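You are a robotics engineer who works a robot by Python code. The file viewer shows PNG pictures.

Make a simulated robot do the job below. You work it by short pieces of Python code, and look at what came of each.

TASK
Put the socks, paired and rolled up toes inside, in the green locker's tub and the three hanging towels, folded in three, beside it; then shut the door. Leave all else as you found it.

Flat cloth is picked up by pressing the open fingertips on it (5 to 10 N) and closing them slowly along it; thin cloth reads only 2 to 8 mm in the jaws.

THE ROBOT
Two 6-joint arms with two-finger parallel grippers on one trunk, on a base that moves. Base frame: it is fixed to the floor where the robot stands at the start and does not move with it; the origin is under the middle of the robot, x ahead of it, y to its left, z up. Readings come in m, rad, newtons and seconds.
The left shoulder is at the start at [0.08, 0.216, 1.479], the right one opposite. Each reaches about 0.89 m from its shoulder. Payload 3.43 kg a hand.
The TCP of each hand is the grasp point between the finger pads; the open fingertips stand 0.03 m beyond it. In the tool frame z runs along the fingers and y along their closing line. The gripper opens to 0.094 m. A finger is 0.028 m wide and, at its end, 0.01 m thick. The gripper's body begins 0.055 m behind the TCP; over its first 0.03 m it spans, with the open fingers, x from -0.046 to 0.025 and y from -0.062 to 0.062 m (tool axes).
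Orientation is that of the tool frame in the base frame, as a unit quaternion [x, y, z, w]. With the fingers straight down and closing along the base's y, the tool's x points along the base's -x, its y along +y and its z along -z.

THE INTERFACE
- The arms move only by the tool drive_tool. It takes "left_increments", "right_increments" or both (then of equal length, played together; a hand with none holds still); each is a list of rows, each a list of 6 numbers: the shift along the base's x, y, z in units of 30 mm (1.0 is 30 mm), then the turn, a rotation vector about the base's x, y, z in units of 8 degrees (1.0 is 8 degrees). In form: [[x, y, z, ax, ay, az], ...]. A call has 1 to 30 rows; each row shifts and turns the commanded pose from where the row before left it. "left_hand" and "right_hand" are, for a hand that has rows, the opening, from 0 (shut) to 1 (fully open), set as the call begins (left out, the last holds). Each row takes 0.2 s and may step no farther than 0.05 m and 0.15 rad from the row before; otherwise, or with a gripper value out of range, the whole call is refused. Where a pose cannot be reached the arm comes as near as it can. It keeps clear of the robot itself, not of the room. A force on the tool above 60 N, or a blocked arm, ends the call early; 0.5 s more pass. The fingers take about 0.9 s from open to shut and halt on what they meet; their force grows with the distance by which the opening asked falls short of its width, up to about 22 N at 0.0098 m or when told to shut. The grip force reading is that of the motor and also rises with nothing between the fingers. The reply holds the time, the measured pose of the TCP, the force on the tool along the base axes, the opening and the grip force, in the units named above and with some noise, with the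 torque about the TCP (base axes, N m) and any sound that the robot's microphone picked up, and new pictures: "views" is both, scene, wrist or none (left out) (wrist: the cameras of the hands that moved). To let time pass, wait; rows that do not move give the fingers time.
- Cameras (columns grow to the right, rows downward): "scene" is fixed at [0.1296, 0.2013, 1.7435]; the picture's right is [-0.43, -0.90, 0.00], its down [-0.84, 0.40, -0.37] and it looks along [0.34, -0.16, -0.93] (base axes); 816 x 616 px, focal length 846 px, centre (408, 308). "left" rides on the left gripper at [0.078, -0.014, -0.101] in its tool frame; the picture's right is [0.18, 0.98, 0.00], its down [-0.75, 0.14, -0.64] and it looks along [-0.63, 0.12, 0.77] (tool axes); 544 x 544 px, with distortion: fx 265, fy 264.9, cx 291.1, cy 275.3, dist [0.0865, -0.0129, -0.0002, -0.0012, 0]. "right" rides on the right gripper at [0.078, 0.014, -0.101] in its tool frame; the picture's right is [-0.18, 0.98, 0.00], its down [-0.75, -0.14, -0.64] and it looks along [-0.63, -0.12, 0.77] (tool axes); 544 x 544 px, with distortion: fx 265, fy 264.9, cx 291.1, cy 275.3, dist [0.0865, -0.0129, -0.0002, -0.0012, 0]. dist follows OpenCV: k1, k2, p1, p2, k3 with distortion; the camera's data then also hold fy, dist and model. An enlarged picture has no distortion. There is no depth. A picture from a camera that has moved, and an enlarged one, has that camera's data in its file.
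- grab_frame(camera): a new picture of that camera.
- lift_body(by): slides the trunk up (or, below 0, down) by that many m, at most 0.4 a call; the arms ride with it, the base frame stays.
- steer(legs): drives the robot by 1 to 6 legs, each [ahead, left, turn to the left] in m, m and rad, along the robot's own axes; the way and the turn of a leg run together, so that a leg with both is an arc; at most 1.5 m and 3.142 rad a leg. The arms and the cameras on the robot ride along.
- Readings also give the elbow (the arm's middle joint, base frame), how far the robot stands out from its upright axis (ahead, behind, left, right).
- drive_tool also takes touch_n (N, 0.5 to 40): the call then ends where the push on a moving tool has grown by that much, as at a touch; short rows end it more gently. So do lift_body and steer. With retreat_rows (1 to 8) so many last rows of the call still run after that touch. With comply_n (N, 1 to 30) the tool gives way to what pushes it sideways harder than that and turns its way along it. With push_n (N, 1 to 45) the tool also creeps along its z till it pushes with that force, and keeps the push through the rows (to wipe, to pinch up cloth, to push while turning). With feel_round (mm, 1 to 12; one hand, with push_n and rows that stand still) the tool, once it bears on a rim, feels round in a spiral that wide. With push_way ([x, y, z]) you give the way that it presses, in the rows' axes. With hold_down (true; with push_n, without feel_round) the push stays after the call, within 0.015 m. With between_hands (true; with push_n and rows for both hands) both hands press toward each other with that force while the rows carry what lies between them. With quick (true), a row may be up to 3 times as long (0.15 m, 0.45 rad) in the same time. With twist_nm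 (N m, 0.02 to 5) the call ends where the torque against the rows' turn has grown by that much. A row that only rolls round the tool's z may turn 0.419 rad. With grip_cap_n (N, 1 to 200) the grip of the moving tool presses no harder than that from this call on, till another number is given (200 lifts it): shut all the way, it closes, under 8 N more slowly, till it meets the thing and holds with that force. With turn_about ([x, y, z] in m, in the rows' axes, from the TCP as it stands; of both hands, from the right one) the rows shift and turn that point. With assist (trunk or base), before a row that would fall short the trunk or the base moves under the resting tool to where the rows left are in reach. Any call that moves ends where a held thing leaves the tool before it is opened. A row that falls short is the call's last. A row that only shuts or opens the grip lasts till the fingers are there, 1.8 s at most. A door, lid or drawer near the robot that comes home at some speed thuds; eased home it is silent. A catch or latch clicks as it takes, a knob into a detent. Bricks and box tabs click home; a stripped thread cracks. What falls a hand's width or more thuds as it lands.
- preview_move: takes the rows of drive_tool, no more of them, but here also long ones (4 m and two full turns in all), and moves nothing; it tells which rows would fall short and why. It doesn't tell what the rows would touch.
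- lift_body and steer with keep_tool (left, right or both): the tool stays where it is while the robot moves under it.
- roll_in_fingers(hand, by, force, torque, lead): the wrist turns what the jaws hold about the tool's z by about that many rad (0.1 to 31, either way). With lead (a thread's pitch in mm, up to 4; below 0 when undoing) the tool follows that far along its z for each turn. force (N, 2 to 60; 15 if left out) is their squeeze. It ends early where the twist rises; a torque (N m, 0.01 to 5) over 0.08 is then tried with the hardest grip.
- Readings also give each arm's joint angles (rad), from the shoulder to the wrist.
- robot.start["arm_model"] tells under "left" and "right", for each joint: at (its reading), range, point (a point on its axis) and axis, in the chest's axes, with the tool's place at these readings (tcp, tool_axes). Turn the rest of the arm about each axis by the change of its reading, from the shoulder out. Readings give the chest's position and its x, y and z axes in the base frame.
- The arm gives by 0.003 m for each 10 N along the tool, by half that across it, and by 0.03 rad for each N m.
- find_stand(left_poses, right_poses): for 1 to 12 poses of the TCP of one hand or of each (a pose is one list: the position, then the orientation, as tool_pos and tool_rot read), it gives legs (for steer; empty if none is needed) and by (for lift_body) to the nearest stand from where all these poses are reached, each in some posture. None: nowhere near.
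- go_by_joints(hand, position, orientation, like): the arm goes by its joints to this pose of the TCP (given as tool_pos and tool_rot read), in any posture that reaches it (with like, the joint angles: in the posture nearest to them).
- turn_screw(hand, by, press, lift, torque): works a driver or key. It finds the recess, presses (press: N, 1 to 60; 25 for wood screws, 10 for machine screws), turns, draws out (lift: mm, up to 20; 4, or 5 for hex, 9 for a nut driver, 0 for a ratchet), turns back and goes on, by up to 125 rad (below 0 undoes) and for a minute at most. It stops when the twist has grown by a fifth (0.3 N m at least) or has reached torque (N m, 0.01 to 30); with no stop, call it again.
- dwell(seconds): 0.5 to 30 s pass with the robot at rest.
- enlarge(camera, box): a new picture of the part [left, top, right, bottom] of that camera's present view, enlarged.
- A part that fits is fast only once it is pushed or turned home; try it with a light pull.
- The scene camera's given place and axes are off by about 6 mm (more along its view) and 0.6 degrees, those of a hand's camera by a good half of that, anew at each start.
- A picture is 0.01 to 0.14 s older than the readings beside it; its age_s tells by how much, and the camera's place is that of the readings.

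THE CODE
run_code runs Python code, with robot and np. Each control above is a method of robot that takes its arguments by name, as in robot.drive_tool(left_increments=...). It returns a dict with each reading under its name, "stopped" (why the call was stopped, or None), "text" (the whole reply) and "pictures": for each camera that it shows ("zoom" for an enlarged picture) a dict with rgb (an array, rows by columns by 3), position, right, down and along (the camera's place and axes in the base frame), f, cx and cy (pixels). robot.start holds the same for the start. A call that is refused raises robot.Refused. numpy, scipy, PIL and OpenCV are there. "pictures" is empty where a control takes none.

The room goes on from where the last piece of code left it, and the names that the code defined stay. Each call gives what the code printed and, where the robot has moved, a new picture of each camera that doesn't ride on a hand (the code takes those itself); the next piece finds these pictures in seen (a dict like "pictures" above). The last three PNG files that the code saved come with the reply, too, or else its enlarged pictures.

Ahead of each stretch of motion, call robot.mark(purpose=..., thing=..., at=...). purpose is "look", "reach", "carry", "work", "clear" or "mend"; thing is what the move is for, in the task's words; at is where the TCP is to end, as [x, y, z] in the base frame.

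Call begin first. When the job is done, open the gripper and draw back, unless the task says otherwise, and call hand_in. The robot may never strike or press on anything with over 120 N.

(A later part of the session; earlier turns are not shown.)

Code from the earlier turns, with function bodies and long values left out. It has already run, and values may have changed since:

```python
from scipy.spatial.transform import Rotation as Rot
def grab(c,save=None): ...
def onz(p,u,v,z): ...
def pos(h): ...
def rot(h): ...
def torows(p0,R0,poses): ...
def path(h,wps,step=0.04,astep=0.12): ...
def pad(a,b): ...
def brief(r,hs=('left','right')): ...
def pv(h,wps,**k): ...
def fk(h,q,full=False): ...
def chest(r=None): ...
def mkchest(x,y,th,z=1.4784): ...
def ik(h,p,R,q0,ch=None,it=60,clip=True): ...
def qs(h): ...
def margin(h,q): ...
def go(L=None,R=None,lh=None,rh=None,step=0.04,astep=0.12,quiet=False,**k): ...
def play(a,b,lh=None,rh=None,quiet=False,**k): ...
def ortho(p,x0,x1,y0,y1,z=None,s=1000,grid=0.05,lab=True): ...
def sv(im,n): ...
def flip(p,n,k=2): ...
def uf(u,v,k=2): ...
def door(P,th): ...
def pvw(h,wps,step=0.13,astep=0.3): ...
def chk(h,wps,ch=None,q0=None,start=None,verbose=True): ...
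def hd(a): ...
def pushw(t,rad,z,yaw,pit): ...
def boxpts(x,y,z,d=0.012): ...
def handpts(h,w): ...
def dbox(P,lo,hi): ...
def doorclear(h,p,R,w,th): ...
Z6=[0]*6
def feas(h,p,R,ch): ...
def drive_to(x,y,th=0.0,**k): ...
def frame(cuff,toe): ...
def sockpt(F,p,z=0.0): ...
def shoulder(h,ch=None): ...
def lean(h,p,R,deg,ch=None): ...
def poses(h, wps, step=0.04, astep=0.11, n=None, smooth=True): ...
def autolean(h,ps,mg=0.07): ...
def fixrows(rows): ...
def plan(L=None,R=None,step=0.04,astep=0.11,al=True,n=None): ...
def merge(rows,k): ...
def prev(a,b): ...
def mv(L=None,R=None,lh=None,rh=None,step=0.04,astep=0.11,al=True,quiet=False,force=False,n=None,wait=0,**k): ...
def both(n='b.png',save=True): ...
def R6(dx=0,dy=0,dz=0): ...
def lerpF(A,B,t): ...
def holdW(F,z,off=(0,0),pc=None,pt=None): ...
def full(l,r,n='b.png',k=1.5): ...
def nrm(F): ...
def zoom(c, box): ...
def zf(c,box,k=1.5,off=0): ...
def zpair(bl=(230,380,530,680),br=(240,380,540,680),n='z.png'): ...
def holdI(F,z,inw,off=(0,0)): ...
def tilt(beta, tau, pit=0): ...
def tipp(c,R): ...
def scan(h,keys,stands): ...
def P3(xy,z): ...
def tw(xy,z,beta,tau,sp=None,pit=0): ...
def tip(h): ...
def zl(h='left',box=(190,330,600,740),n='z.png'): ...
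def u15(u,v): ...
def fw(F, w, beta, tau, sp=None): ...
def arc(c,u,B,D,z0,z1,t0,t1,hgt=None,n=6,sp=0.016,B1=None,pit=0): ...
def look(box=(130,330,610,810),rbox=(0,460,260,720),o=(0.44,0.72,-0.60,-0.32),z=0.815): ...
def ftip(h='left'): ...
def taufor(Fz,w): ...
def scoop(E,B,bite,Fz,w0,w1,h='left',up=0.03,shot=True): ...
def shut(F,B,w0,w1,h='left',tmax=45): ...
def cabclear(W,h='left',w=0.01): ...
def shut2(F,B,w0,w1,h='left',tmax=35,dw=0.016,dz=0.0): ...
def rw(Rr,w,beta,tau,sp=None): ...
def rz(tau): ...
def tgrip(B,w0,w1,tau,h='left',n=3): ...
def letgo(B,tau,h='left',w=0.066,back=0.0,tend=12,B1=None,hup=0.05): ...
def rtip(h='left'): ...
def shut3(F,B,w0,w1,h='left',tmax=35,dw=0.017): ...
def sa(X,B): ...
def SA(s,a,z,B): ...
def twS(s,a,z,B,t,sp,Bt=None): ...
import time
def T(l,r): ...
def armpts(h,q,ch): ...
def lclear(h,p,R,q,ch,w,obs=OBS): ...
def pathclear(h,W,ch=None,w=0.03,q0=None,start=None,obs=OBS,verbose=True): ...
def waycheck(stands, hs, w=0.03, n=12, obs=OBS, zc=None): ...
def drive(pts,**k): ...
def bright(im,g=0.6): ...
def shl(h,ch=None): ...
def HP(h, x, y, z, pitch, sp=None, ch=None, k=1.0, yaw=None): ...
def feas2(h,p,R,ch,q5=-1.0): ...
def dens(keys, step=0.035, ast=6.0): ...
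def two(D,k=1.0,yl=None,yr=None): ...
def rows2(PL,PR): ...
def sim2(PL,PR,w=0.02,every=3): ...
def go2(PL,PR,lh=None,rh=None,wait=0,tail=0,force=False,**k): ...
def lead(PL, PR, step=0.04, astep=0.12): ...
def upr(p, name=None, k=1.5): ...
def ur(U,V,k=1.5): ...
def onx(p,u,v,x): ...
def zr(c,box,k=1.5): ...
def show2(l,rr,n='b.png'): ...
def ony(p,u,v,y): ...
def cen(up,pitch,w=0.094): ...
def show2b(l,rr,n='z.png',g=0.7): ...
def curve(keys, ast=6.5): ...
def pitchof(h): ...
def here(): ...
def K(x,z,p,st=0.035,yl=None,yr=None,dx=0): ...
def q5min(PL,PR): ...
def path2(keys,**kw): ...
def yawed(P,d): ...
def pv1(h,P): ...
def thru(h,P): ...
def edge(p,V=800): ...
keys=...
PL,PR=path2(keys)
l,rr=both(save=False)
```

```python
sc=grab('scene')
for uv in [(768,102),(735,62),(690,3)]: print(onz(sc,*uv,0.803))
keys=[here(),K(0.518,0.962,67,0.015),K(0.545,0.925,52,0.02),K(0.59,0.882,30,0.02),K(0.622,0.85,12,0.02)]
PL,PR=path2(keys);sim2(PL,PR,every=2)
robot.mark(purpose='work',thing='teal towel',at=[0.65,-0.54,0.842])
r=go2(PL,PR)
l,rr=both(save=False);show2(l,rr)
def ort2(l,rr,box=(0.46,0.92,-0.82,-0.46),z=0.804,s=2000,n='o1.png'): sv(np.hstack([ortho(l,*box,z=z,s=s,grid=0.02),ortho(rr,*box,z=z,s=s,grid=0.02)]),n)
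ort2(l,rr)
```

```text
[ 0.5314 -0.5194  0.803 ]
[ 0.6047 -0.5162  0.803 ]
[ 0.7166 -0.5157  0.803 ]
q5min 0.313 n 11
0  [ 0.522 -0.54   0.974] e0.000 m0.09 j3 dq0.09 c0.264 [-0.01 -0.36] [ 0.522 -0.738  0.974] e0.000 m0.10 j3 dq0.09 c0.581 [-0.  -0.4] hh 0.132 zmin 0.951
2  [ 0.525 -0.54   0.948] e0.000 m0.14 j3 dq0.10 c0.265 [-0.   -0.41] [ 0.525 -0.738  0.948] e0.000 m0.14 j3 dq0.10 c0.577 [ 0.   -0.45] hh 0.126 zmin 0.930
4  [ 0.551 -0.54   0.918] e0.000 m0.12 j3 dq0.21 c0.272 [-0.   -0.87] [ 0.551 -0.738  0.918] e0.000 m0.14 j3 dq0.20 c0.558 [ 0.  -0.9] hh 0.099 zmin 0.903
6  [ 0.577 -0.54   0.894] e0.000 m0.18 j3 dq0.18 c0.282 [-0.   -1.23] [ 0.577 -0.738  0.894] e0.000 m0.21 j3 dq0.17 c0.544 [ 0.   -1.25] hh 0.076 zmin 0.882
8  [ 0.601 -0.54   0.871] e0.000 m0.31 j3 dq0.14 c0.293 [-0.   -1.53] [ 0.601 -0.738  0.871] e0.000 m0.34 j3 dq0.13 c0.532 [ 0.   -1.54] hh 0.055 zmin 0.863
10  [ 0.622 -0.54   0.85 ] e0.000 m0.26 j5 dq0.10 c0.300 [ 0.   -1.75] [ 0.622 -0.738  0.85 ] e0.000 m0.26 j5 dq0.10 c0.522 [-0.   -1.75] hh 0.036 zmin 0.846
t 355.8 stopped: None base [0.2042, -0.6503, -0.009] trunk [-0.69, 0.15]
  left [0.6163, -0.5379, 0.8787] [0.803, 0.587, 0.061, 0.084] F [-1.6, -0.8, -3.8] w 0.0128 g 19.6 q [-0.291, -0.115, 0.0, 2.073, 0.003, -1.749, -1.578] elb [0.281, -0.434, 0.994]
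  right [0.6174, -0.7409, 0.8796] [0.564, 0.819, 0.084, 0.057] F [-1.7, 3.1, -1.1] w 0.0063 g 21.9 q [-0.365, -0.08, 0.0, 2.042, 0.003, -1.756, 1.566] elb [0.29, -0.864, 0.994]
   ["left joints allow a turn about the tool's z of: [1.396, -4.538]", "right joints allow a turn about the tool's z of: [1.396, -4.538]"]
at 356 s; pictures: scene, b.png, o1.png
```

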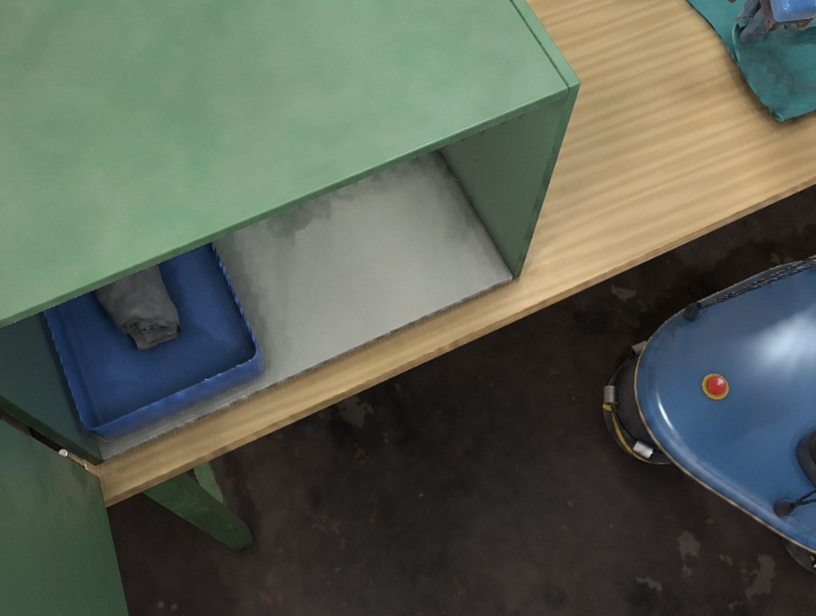

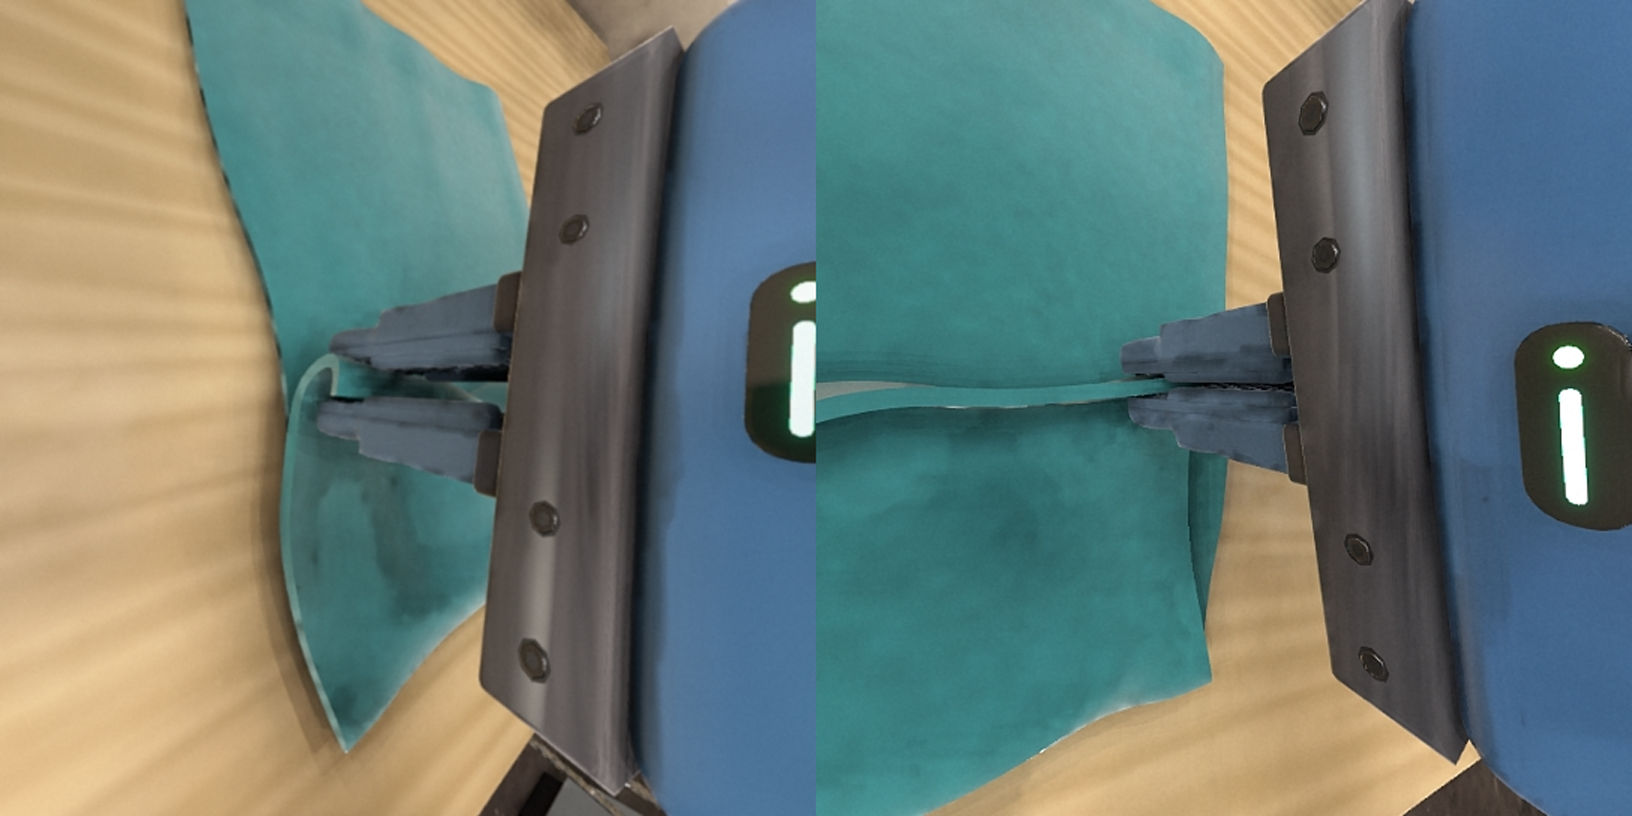

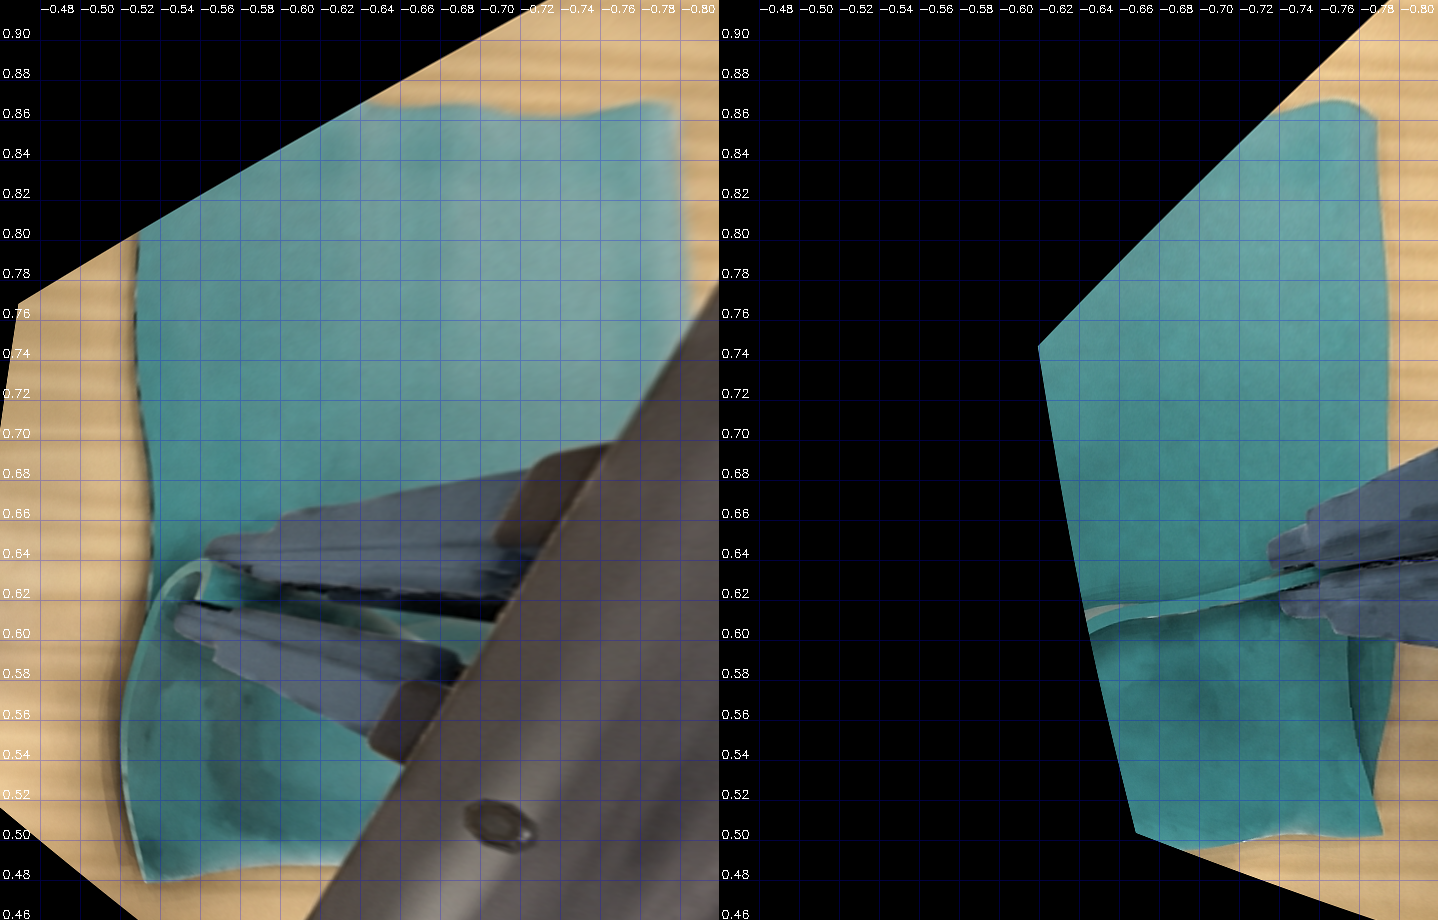

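```python
def blend(P,h,f0,f1):
    # turn the hands from the arm's plane toward straight ahead
    out=[];n=len(P)
    for i,x in enumerate(P):
        p,R=x[0],x[1];c=p+0.03*R.apply([0,0,1]);s=shl(h);az=np.degrees(np.arctan2(c[1]-s[1],c[0]-s[0]));f=f0+(f1-f0)*(i+1)/n
        R2=Rot.from_euler('z',-az*f,degrees=True)*R;out.append((tipp(c,R2),R2))
    return out
YL,YR=-0.554,-0.766
keys=[here(),(0.638,-0.551,0.832,0.650,-0.760,0.832,2,0.012),(0.647,YL,0.817,0.665,YR,0.817,-6,0.01)]
PL,PR=two(curve(keys));PL=blend(PL,'left',0,1);PR=blend(PR,'right',0,1);sim2(PL,PR,every=1)
r=go2(PL,PR)
l,rr=both(save=False);show2(l,rr);ort2(l,rr,z=0.808)
```

```text
0  [ 0.627 -0.544  0.845] e0.000 m0.22 j5 dq0.06 c0.298 [-0.01 -1.79] [ 0.631 -0.746  0.846] e0.000 m0.22 j5 dq0.06 c0.526 [-0.01 -1.79] hh 0.032 zmin 0.842
1  [ 0.631 -0.547  0.84 ] e0.000 m0.19 j5 dq0.06 c0.297 [-0.01 -1.82] [ 0.639 -0.753  0.841] e0.000 m0.19 j5 dq0.06 c0.531 [-0.01 -1.82] hh 0.030 zmin 0.838
2  [ 0.636 -0.55   0.835] e0.000 m0.15 j5 dq0.06 c0.296 [-0.01 -1.85] [ 0.646 -0.758  0.835] e0.000 m0.16 j5 dq0.06 c0.535 [-0.01 -1.85] hh 0.031 zmin 0.834
3  [ 0.64  -0.552  0.83 ] e0.000 m0.12 j5 dq0.06 c0.295 [-0.   -1.88] [ 0.653 -0.761  0.83 ] e0.000 m0.13 j5 dq0.07 c0.539 [-0.   -1.88] hh 0.033 zmin 0.829
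4  [ 0.643 -0.553  0.824] e0.000 m0.10 j5 dq0.07 c0.295 [ 0.01 -1.91] [ 0.659 -0.764  0.823] e0.000 m0.11 j5 dq0.08 c0.542 [ 0.01 -1.9 ] hh 0.037 zmin 0.823
5  [ 0.647 -0.554  0.817] e0.000 m0.08 j5 dq0.08 c0.294 [ 0.03 -1.93] [ 0.665 -0.766  0.817] e0.000 m0.09 j5 dq0.09 c0.546 [ 0.03 -1.92] hh 0.042 zmin 0.815
t 358.0 stopped: None base [0.2041, -0.6503, -0.009] trunk [-0.69, 0.15]
  left [0.65, -0.5542, 0.8469] [0.706, 0.706, -0.038, -0.036] F [-1.7, -2.5, -4.1] w 0.0124 g 18.4 q [-0.29, 0.138, 0.0, 1.695, 0.037, -1.932, -1.262] elb [0.369, -0.461, 1.005]
  right [0.6668, -0.7655, 0.8471] [0.706, 0.706, -0.037, -0.037] F [-0.5, 2.9, -0.6] w 0.0063 g 21.9 q [-0.253, 0.18, 0.0, 1.642, 0.026, -1.922, 1.822] elb [0.38, -0.842, 1.008]
   ["left joints allow a turn about the tool's z of: [1.745, -4.189]", "right joints allow a turn about the tool's z of: [1.047, -4.712]"]
at 358 s; pictures: scene, b.png, o1.png
```

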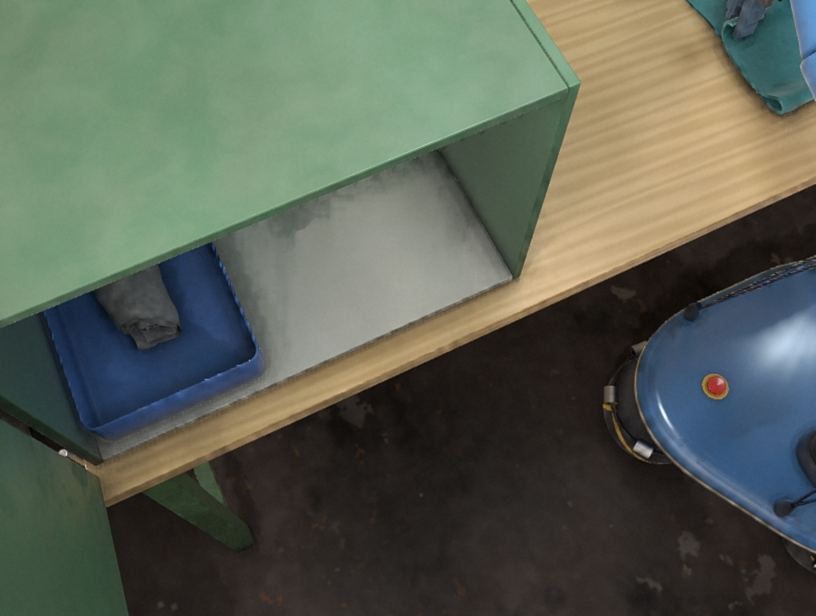

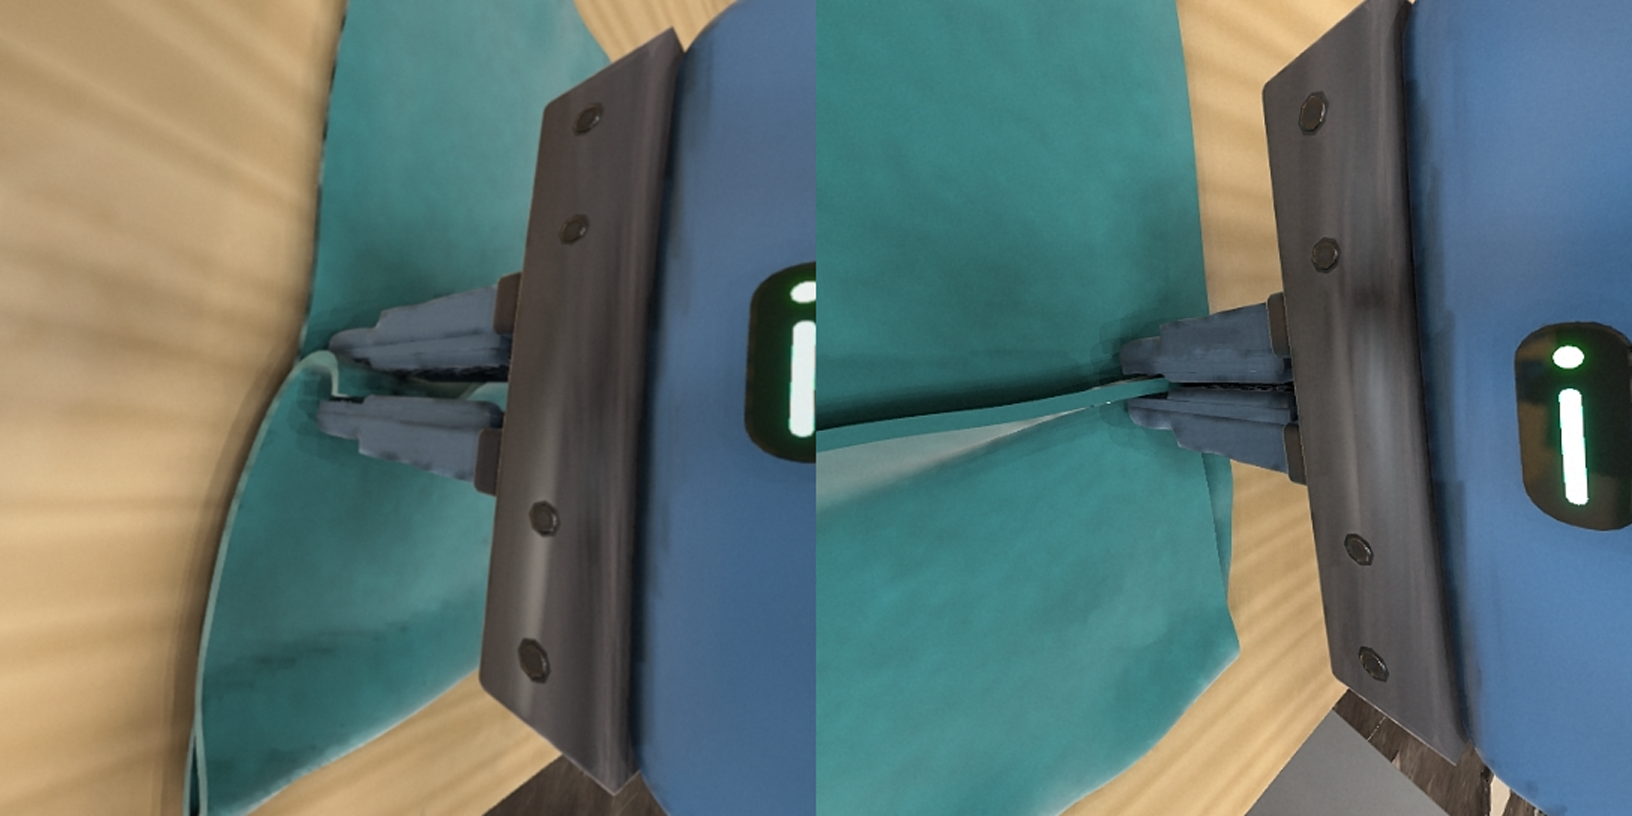

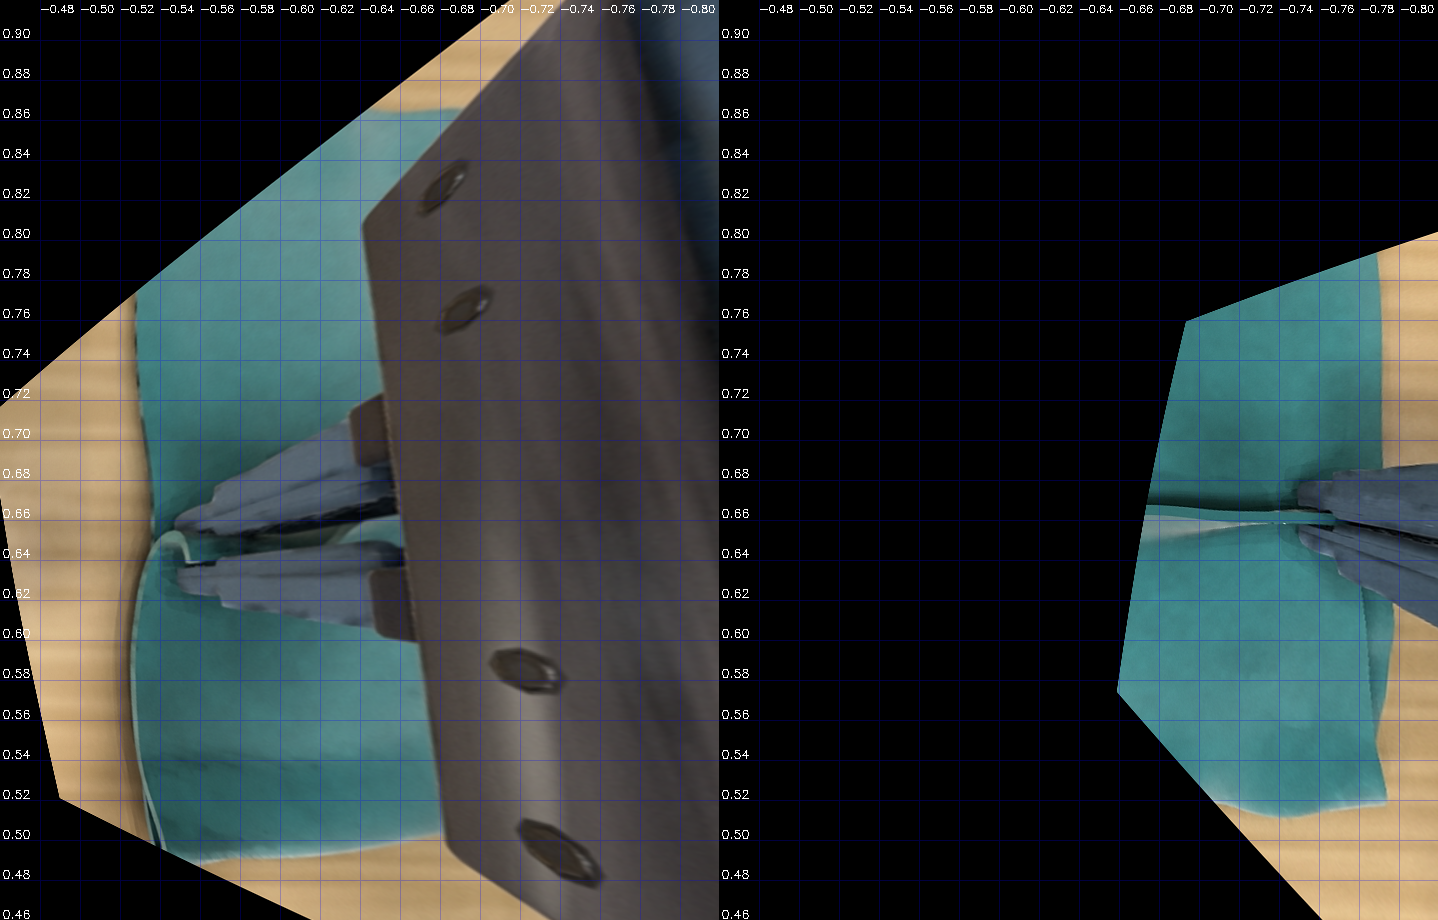

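```python
def KK(xl,xr,z,p,st=0.03,yl=None,yr=None): return (xl,YL if yl is None else yl,z,xr,YR if yr is None else yr,z,p,st)
keys=[here(),KK(0.667,0.686,0.816,-6,0.007),KK(0.700,0.715,0.816,-4,0.012),KK(0.735,0.745,0.84,2,0.025),KK(0.775,0.78,0.875,8,0.03)]
PL,PR=two(curve(keys),k=0);sim2(PL,PR,w=0.05,every=2)
robot.mark(purpose='reach',thing='teal towel',at=[0.85,-0.555,0.834])
r=go2(PL,PR,lh=0.05/0.094,rh=0.05/0.094,wait=1)
l,rr=both(save=False);show2(l,rr);ort2(l,rr,z=0.806)
```

```text
0  [ 0.651 -0.554  0.817] e0.000 m0.08 j5 dq0.02 c0.294 [ 0.03 -1.93] [ 0.669 -0.766  0.817] e0.000 m0.09 j5 dq0.02 c0.546 [ 0.03 -1.92] hh 0.042 zmin 0.813
2  [ 0.664 -0.554  0.816] e0.000 m0.09 j5 dq0.03 c0.293 [ 0.03 -1.92] [ 0.683 -0.766  0.816] e0.000 m0.11 j5 dq0.03 c0.546 [ 0.03 -1.9 ] hh 0.042 zmin 0.812
4  [ 0.683 -0.554  0.816] e0.000 m0.12 j5 dq0.03 c0.292 [ 0.03 -1.89] [ 0.7   -0.766  0.816] e0.000 m0.13 j5 dq0.03 c0.546 [ 0.02 -1.87] hh 0.042 zmin 0.813
6  [ 0.712 -0.554  0.821] e0.000 m0.17 j5 dq0.03 c0.291 [ 0.01 -1.84] [ 0.725 -0.766  0.821] e0.000 m0.18 j5 dq0.03 c0.546 [ 0.01 -1.83] hh 0.042 zmin 0.820
8  [ 0.753 -0.554  0.855] e0.000 m0.20 j5 dq0.03 c0.291 [-0.02 -1.8 ] [ 0.761 -0.766  0.855] e0.000 m0.21 j5 dq0.02 c0.546 [-0.02 -1.79] hh 0.042 zmin 0.852
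9  [ 0.775 -0.554  0.875] e0.000 m0.21 j5 dq0.03 c0.291 [-0.04 -1.79] [ 0.78  -0.766  0.875] e0.000 m0.22 j5 dq0.03 c0.546 [-0.03 -1.78] hh 0.042 zmin 0.870
t 361.5 stopped: None base [0.2041, -0.6503, -0.009] trunk [-0.69, 0.15]
  left [0.7707, -0.5535, 0.9051] [0.705, 0.705, 0.049, 0.051] F [-1.3, -2.2, -4.5] w 0.0504 g 0.2 q [-0.244, 0.354, 0.0, 1.576, -0.033, -1.792, -1.328] elb [0.441, -0.475, 1.031]
  right [0.7759, -0.7658, 0.9049] [0.705, 0.705, 0.05, 0.049] F [-1.7, 2.7, -1.5] w 0.0496 g 0.0 q [-0.22, 0.368, 0.0, 1.555, -0.028, -1.785, 1.775] elb [0.443, -0.832, 1.034]
   ["left joints allow a turn about the tool's z of: [1.571, -4.189]", "right joints allow a turn about the tool's z of: [1.222, -4.712]"]
at 361 s; pictures: scene, b.png, o1.png
```

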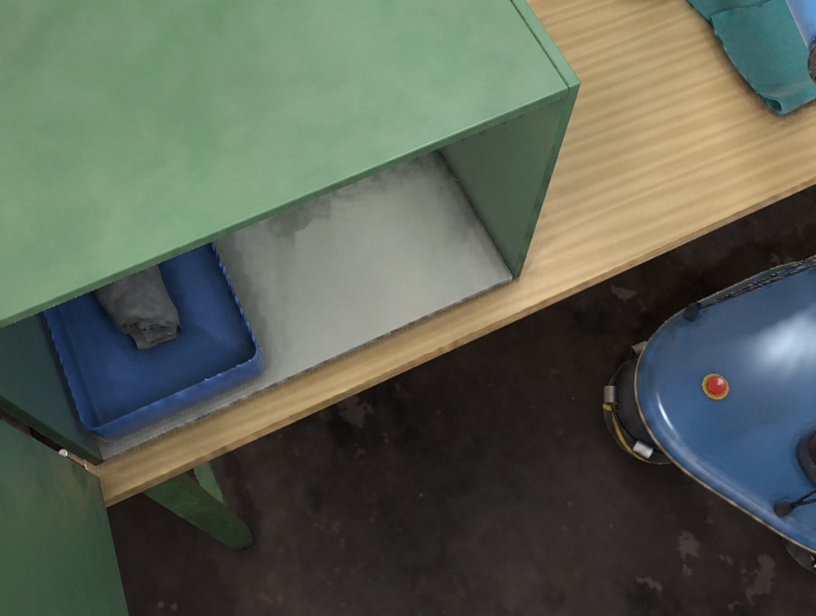

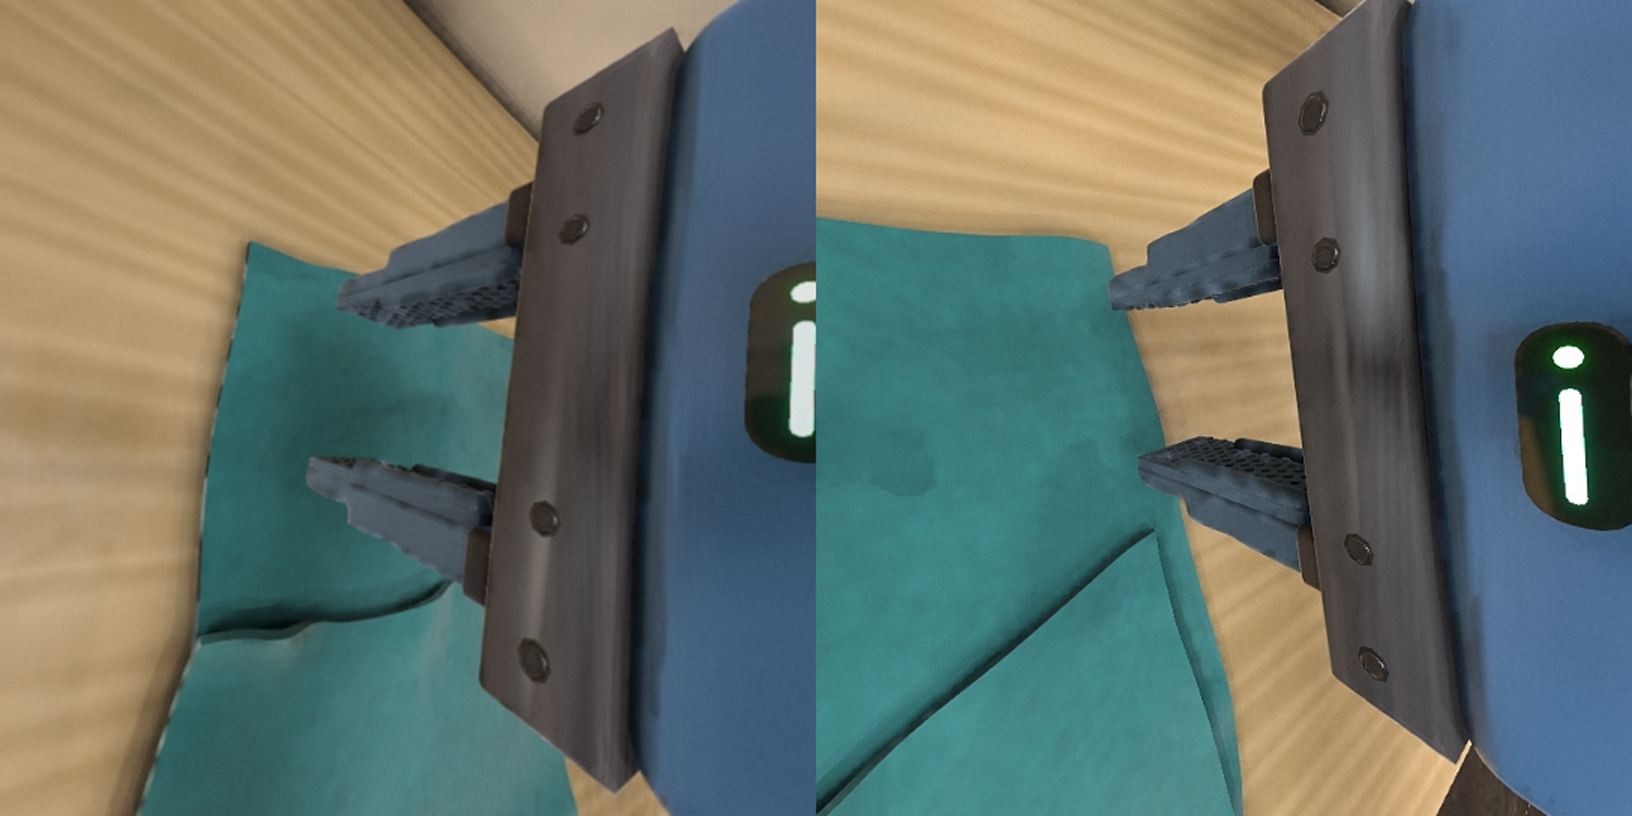

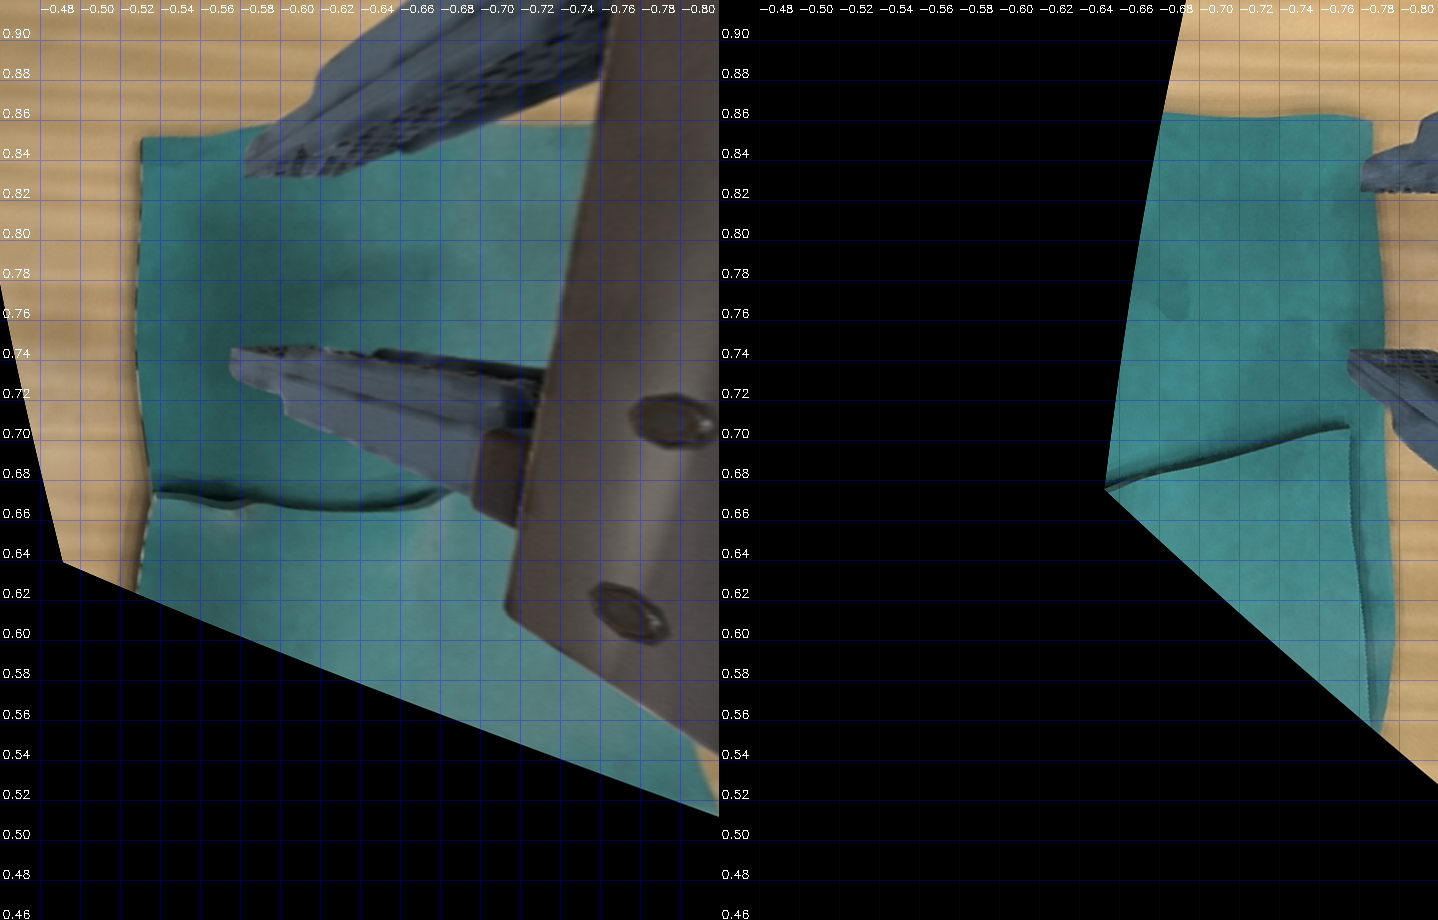

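```python
YL,YR=-0.551,-0.768
keys=[here(),KK(0.825,0.833,0.845,1,0.03),KK(0.8425,0.851,0.815,-4,0.015),KK(0.8435,0.852,0.806,-4,0.006)]
PL,PR=two(curve(keys),k=0);sim2(PL,PR,w=0.05,every=2)
r=go2(PL,PR)
r=play([Z6]*2,[Z6]*2,push_n=6)
print(tip('left'),tip('right'))
l,rr=both(save=False);show2(l,rr)
```

```text
0  [ 0.804 -0.552  0.86 ] e0.000 m0.26 j5 dq0.23 c0.289 [-0.02 -1.75] [ 0.811 -0.767  0.86 ] e0.000 m0.27 j5 dq0.24 c0.547 [-0.01 -1.73] hh 0.046 zmin 0.858
2  [ 0.835 -0.551  0.832] e0.000 m0.37 j5 dq0.18 c0.290 [ 0.01 -1.64] [ 0.843 -0.768  0.832] e0.000 m0.40 j5 dq0.20 c0.548 [ 0.   -1.61] hh 0.047 zmin 0.831
4  [ 0.843 -0.551  0.811] e0.000 m0.48 j5 dq0.07 c0.292 [ 0.01 -1.53] [ 0.852 -0.768  0.811] e0.000 m0.53 j5 dq0.09 c0.548 [ 0.01 -1.48] hh 0.047 zmin 0.809
5  [ 0.844 -0.551  0.806] e0.000 m0.51 j5 dq0.03 c0.292 [ 0.01 -1.5 ] [ 0.852 -0.768  0.806] e0.000 m0.52 j3 dq0.05 c0.548 [ 0.01 -1.45] hh 0.047 zmin 0.804
t 363.0 stopped: None base [0.204, -0.6503, -0.009] trunk [-0.69, 0.15]
  left [0.8447, -0.5512, 0.8358] [0.707, 0.706, -0.022, -0.023] F [-2.7, -2.2, -4.5] w 0.0504 g 0.2 q [-0.192, 0.749, 0.0, 0.693, 0.01, -1.504, -1.372] elb [0.554, -0.49, 1.118]
  right [0.8534, -0.7681, 0.8363] [0.707, 0.707, -0.024, -0.025] F [-1.1, 3.6, -0.2] w 0.0496 g 0.1 q [-0.175, 0.812, 0.0, 0.572, 0.014, -1.454, 1.733] elb [0.567, -0.819, 1.136]
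   ["left joints allow a turn about the tool's z of: [1.571, -4.363]", "right joints allow a turn about the tool's z of: [1.222, -4.712]"]
t 363.8 stopped: None base [0.204, -0.6503, -0.009] trunk [-0.69, 0.15]
  left [0.8454, -0.5512, 0.8322] [0.707, 0.706, -0.02, -0.022] F [-5.4, -0.8, 6.4] w 0.0502 g 0.1 q [-0.192, 0.761, 0.0, 0.656, 0.01, -1.475, -1.374] elb [0.557, -0.49, 1.122]
  right [0.8526, -0.7682, 0.8321] [0.707, 0.707, -0.024, -0.025] F [-0.6, 3.4, 1.9] w 0.0497 g 0.1 q [-0.175, 0.829, 0.0, 0.524, 0.014, -1.421, 1.733] elb [0.57, -0.818, 1.1409]
   ["left joints allow a turn about the tool's z of: [1.571, -4.363]", "right joints allow a turn about the tool's z of: [1.222, -4.712]"]
[ 0.8436 -0.5511  0.8023] [ 0.8505 -0.7682  0.8022]
at 364 s; pictures: scene, b.png
```

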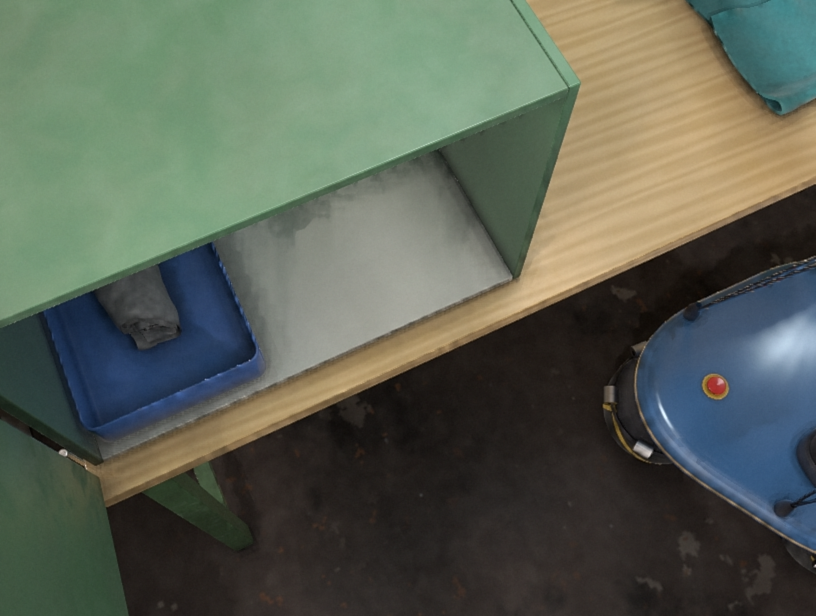

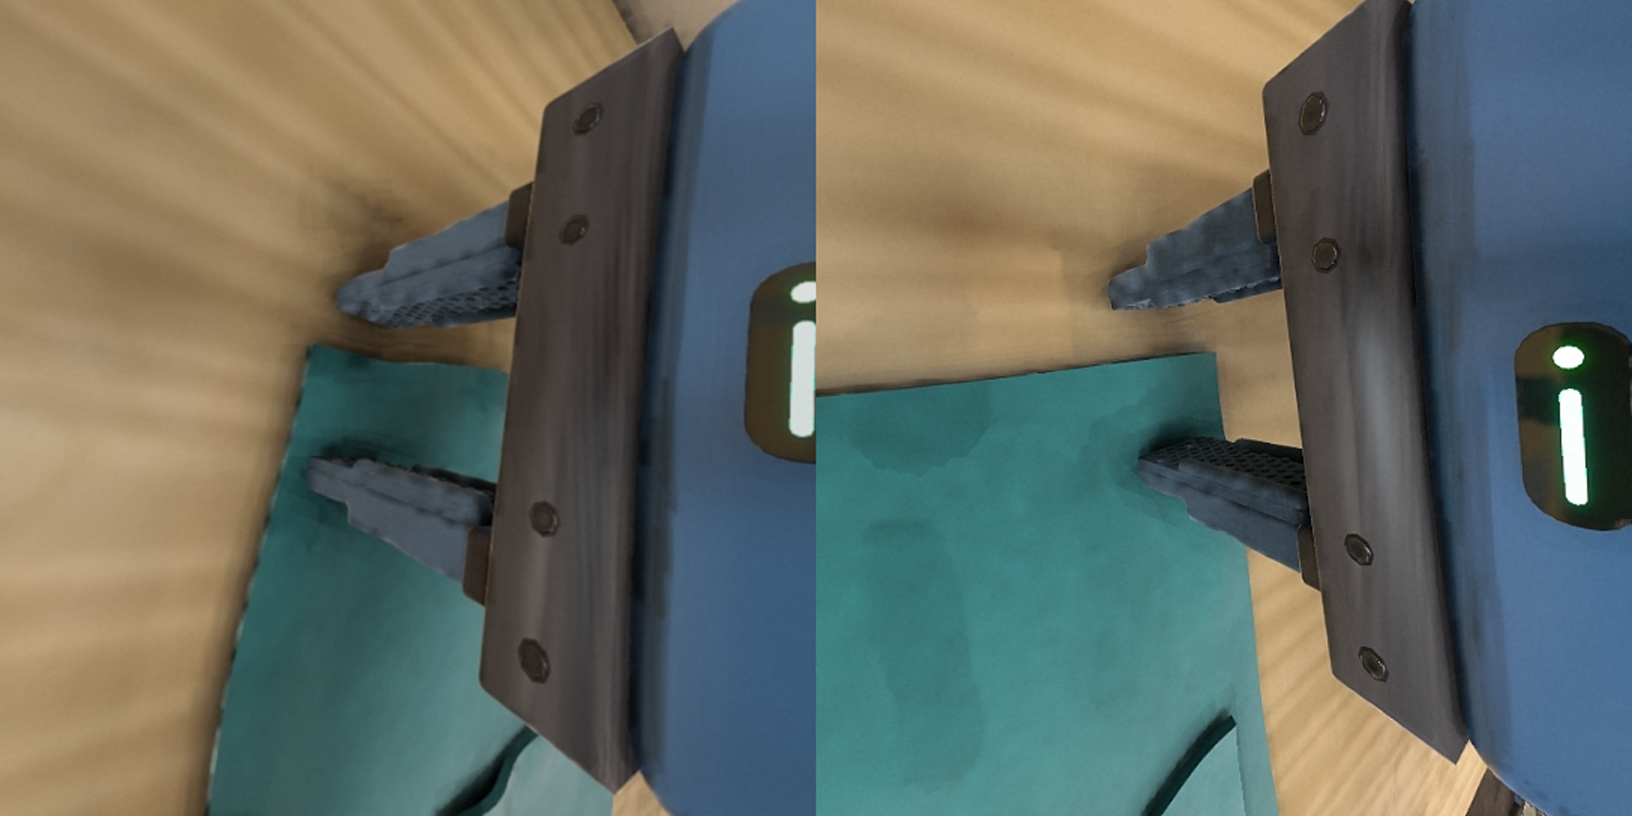

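```python
robot.mark(purpose='work',thing='teal towel',at=[0.53,-0.555,0.83])
a=[[-0.010/0.03,0,0.0008/0.03,0,0,0],[-0.010/0.03,0,0.0004/0.03,0,0,0],Z6];b=[[-0.010/0.03,0,0,0,0,0],[-0.010/0.03,0,0,0,0,0],Z6]
r=play(a,b,0.0,0.0)
l,rr=both(save=False);show2(l,rr)
z1=zr('left',(240,290,440,490));z2=zr('right',(260,290,460,490));show2b(z1,z2)
```

```text
t 365.8 stopped: None base [0.2041, -0.6503, -0.009] trunk [-0.69, 0.15]
  left [0.8254, -0.5516, 0.8327] [0.705, 0.708, -0.022, -0.025] F [-3.1, -2.0, 6.7] w 0.0058 g 9.5 q [-0.199, 0.663, 0.0, 0.838, 0.012, -1.567, -1.36] elb [0.533, -0.487, 1.096]
  right [0.8328, -0.7685, 0.8332] [0.706, 0.707, -0.023, -0.024] F [-2.0, 3.6, 3.5] w 0.0033 g 21.4 q [-0.18, 0.698, 0.0, 0.778, 0.014, -1.541, 1.74] elb [0.54, -0.822, 1.104]
   ["left joints allow a turn about the tool's z of: [1.571, -4.363]", "right joints allow a turn about the tool's z of: [1.222, -4.712]"]
at 366 s; pictures: scene, b.png, z.png
```

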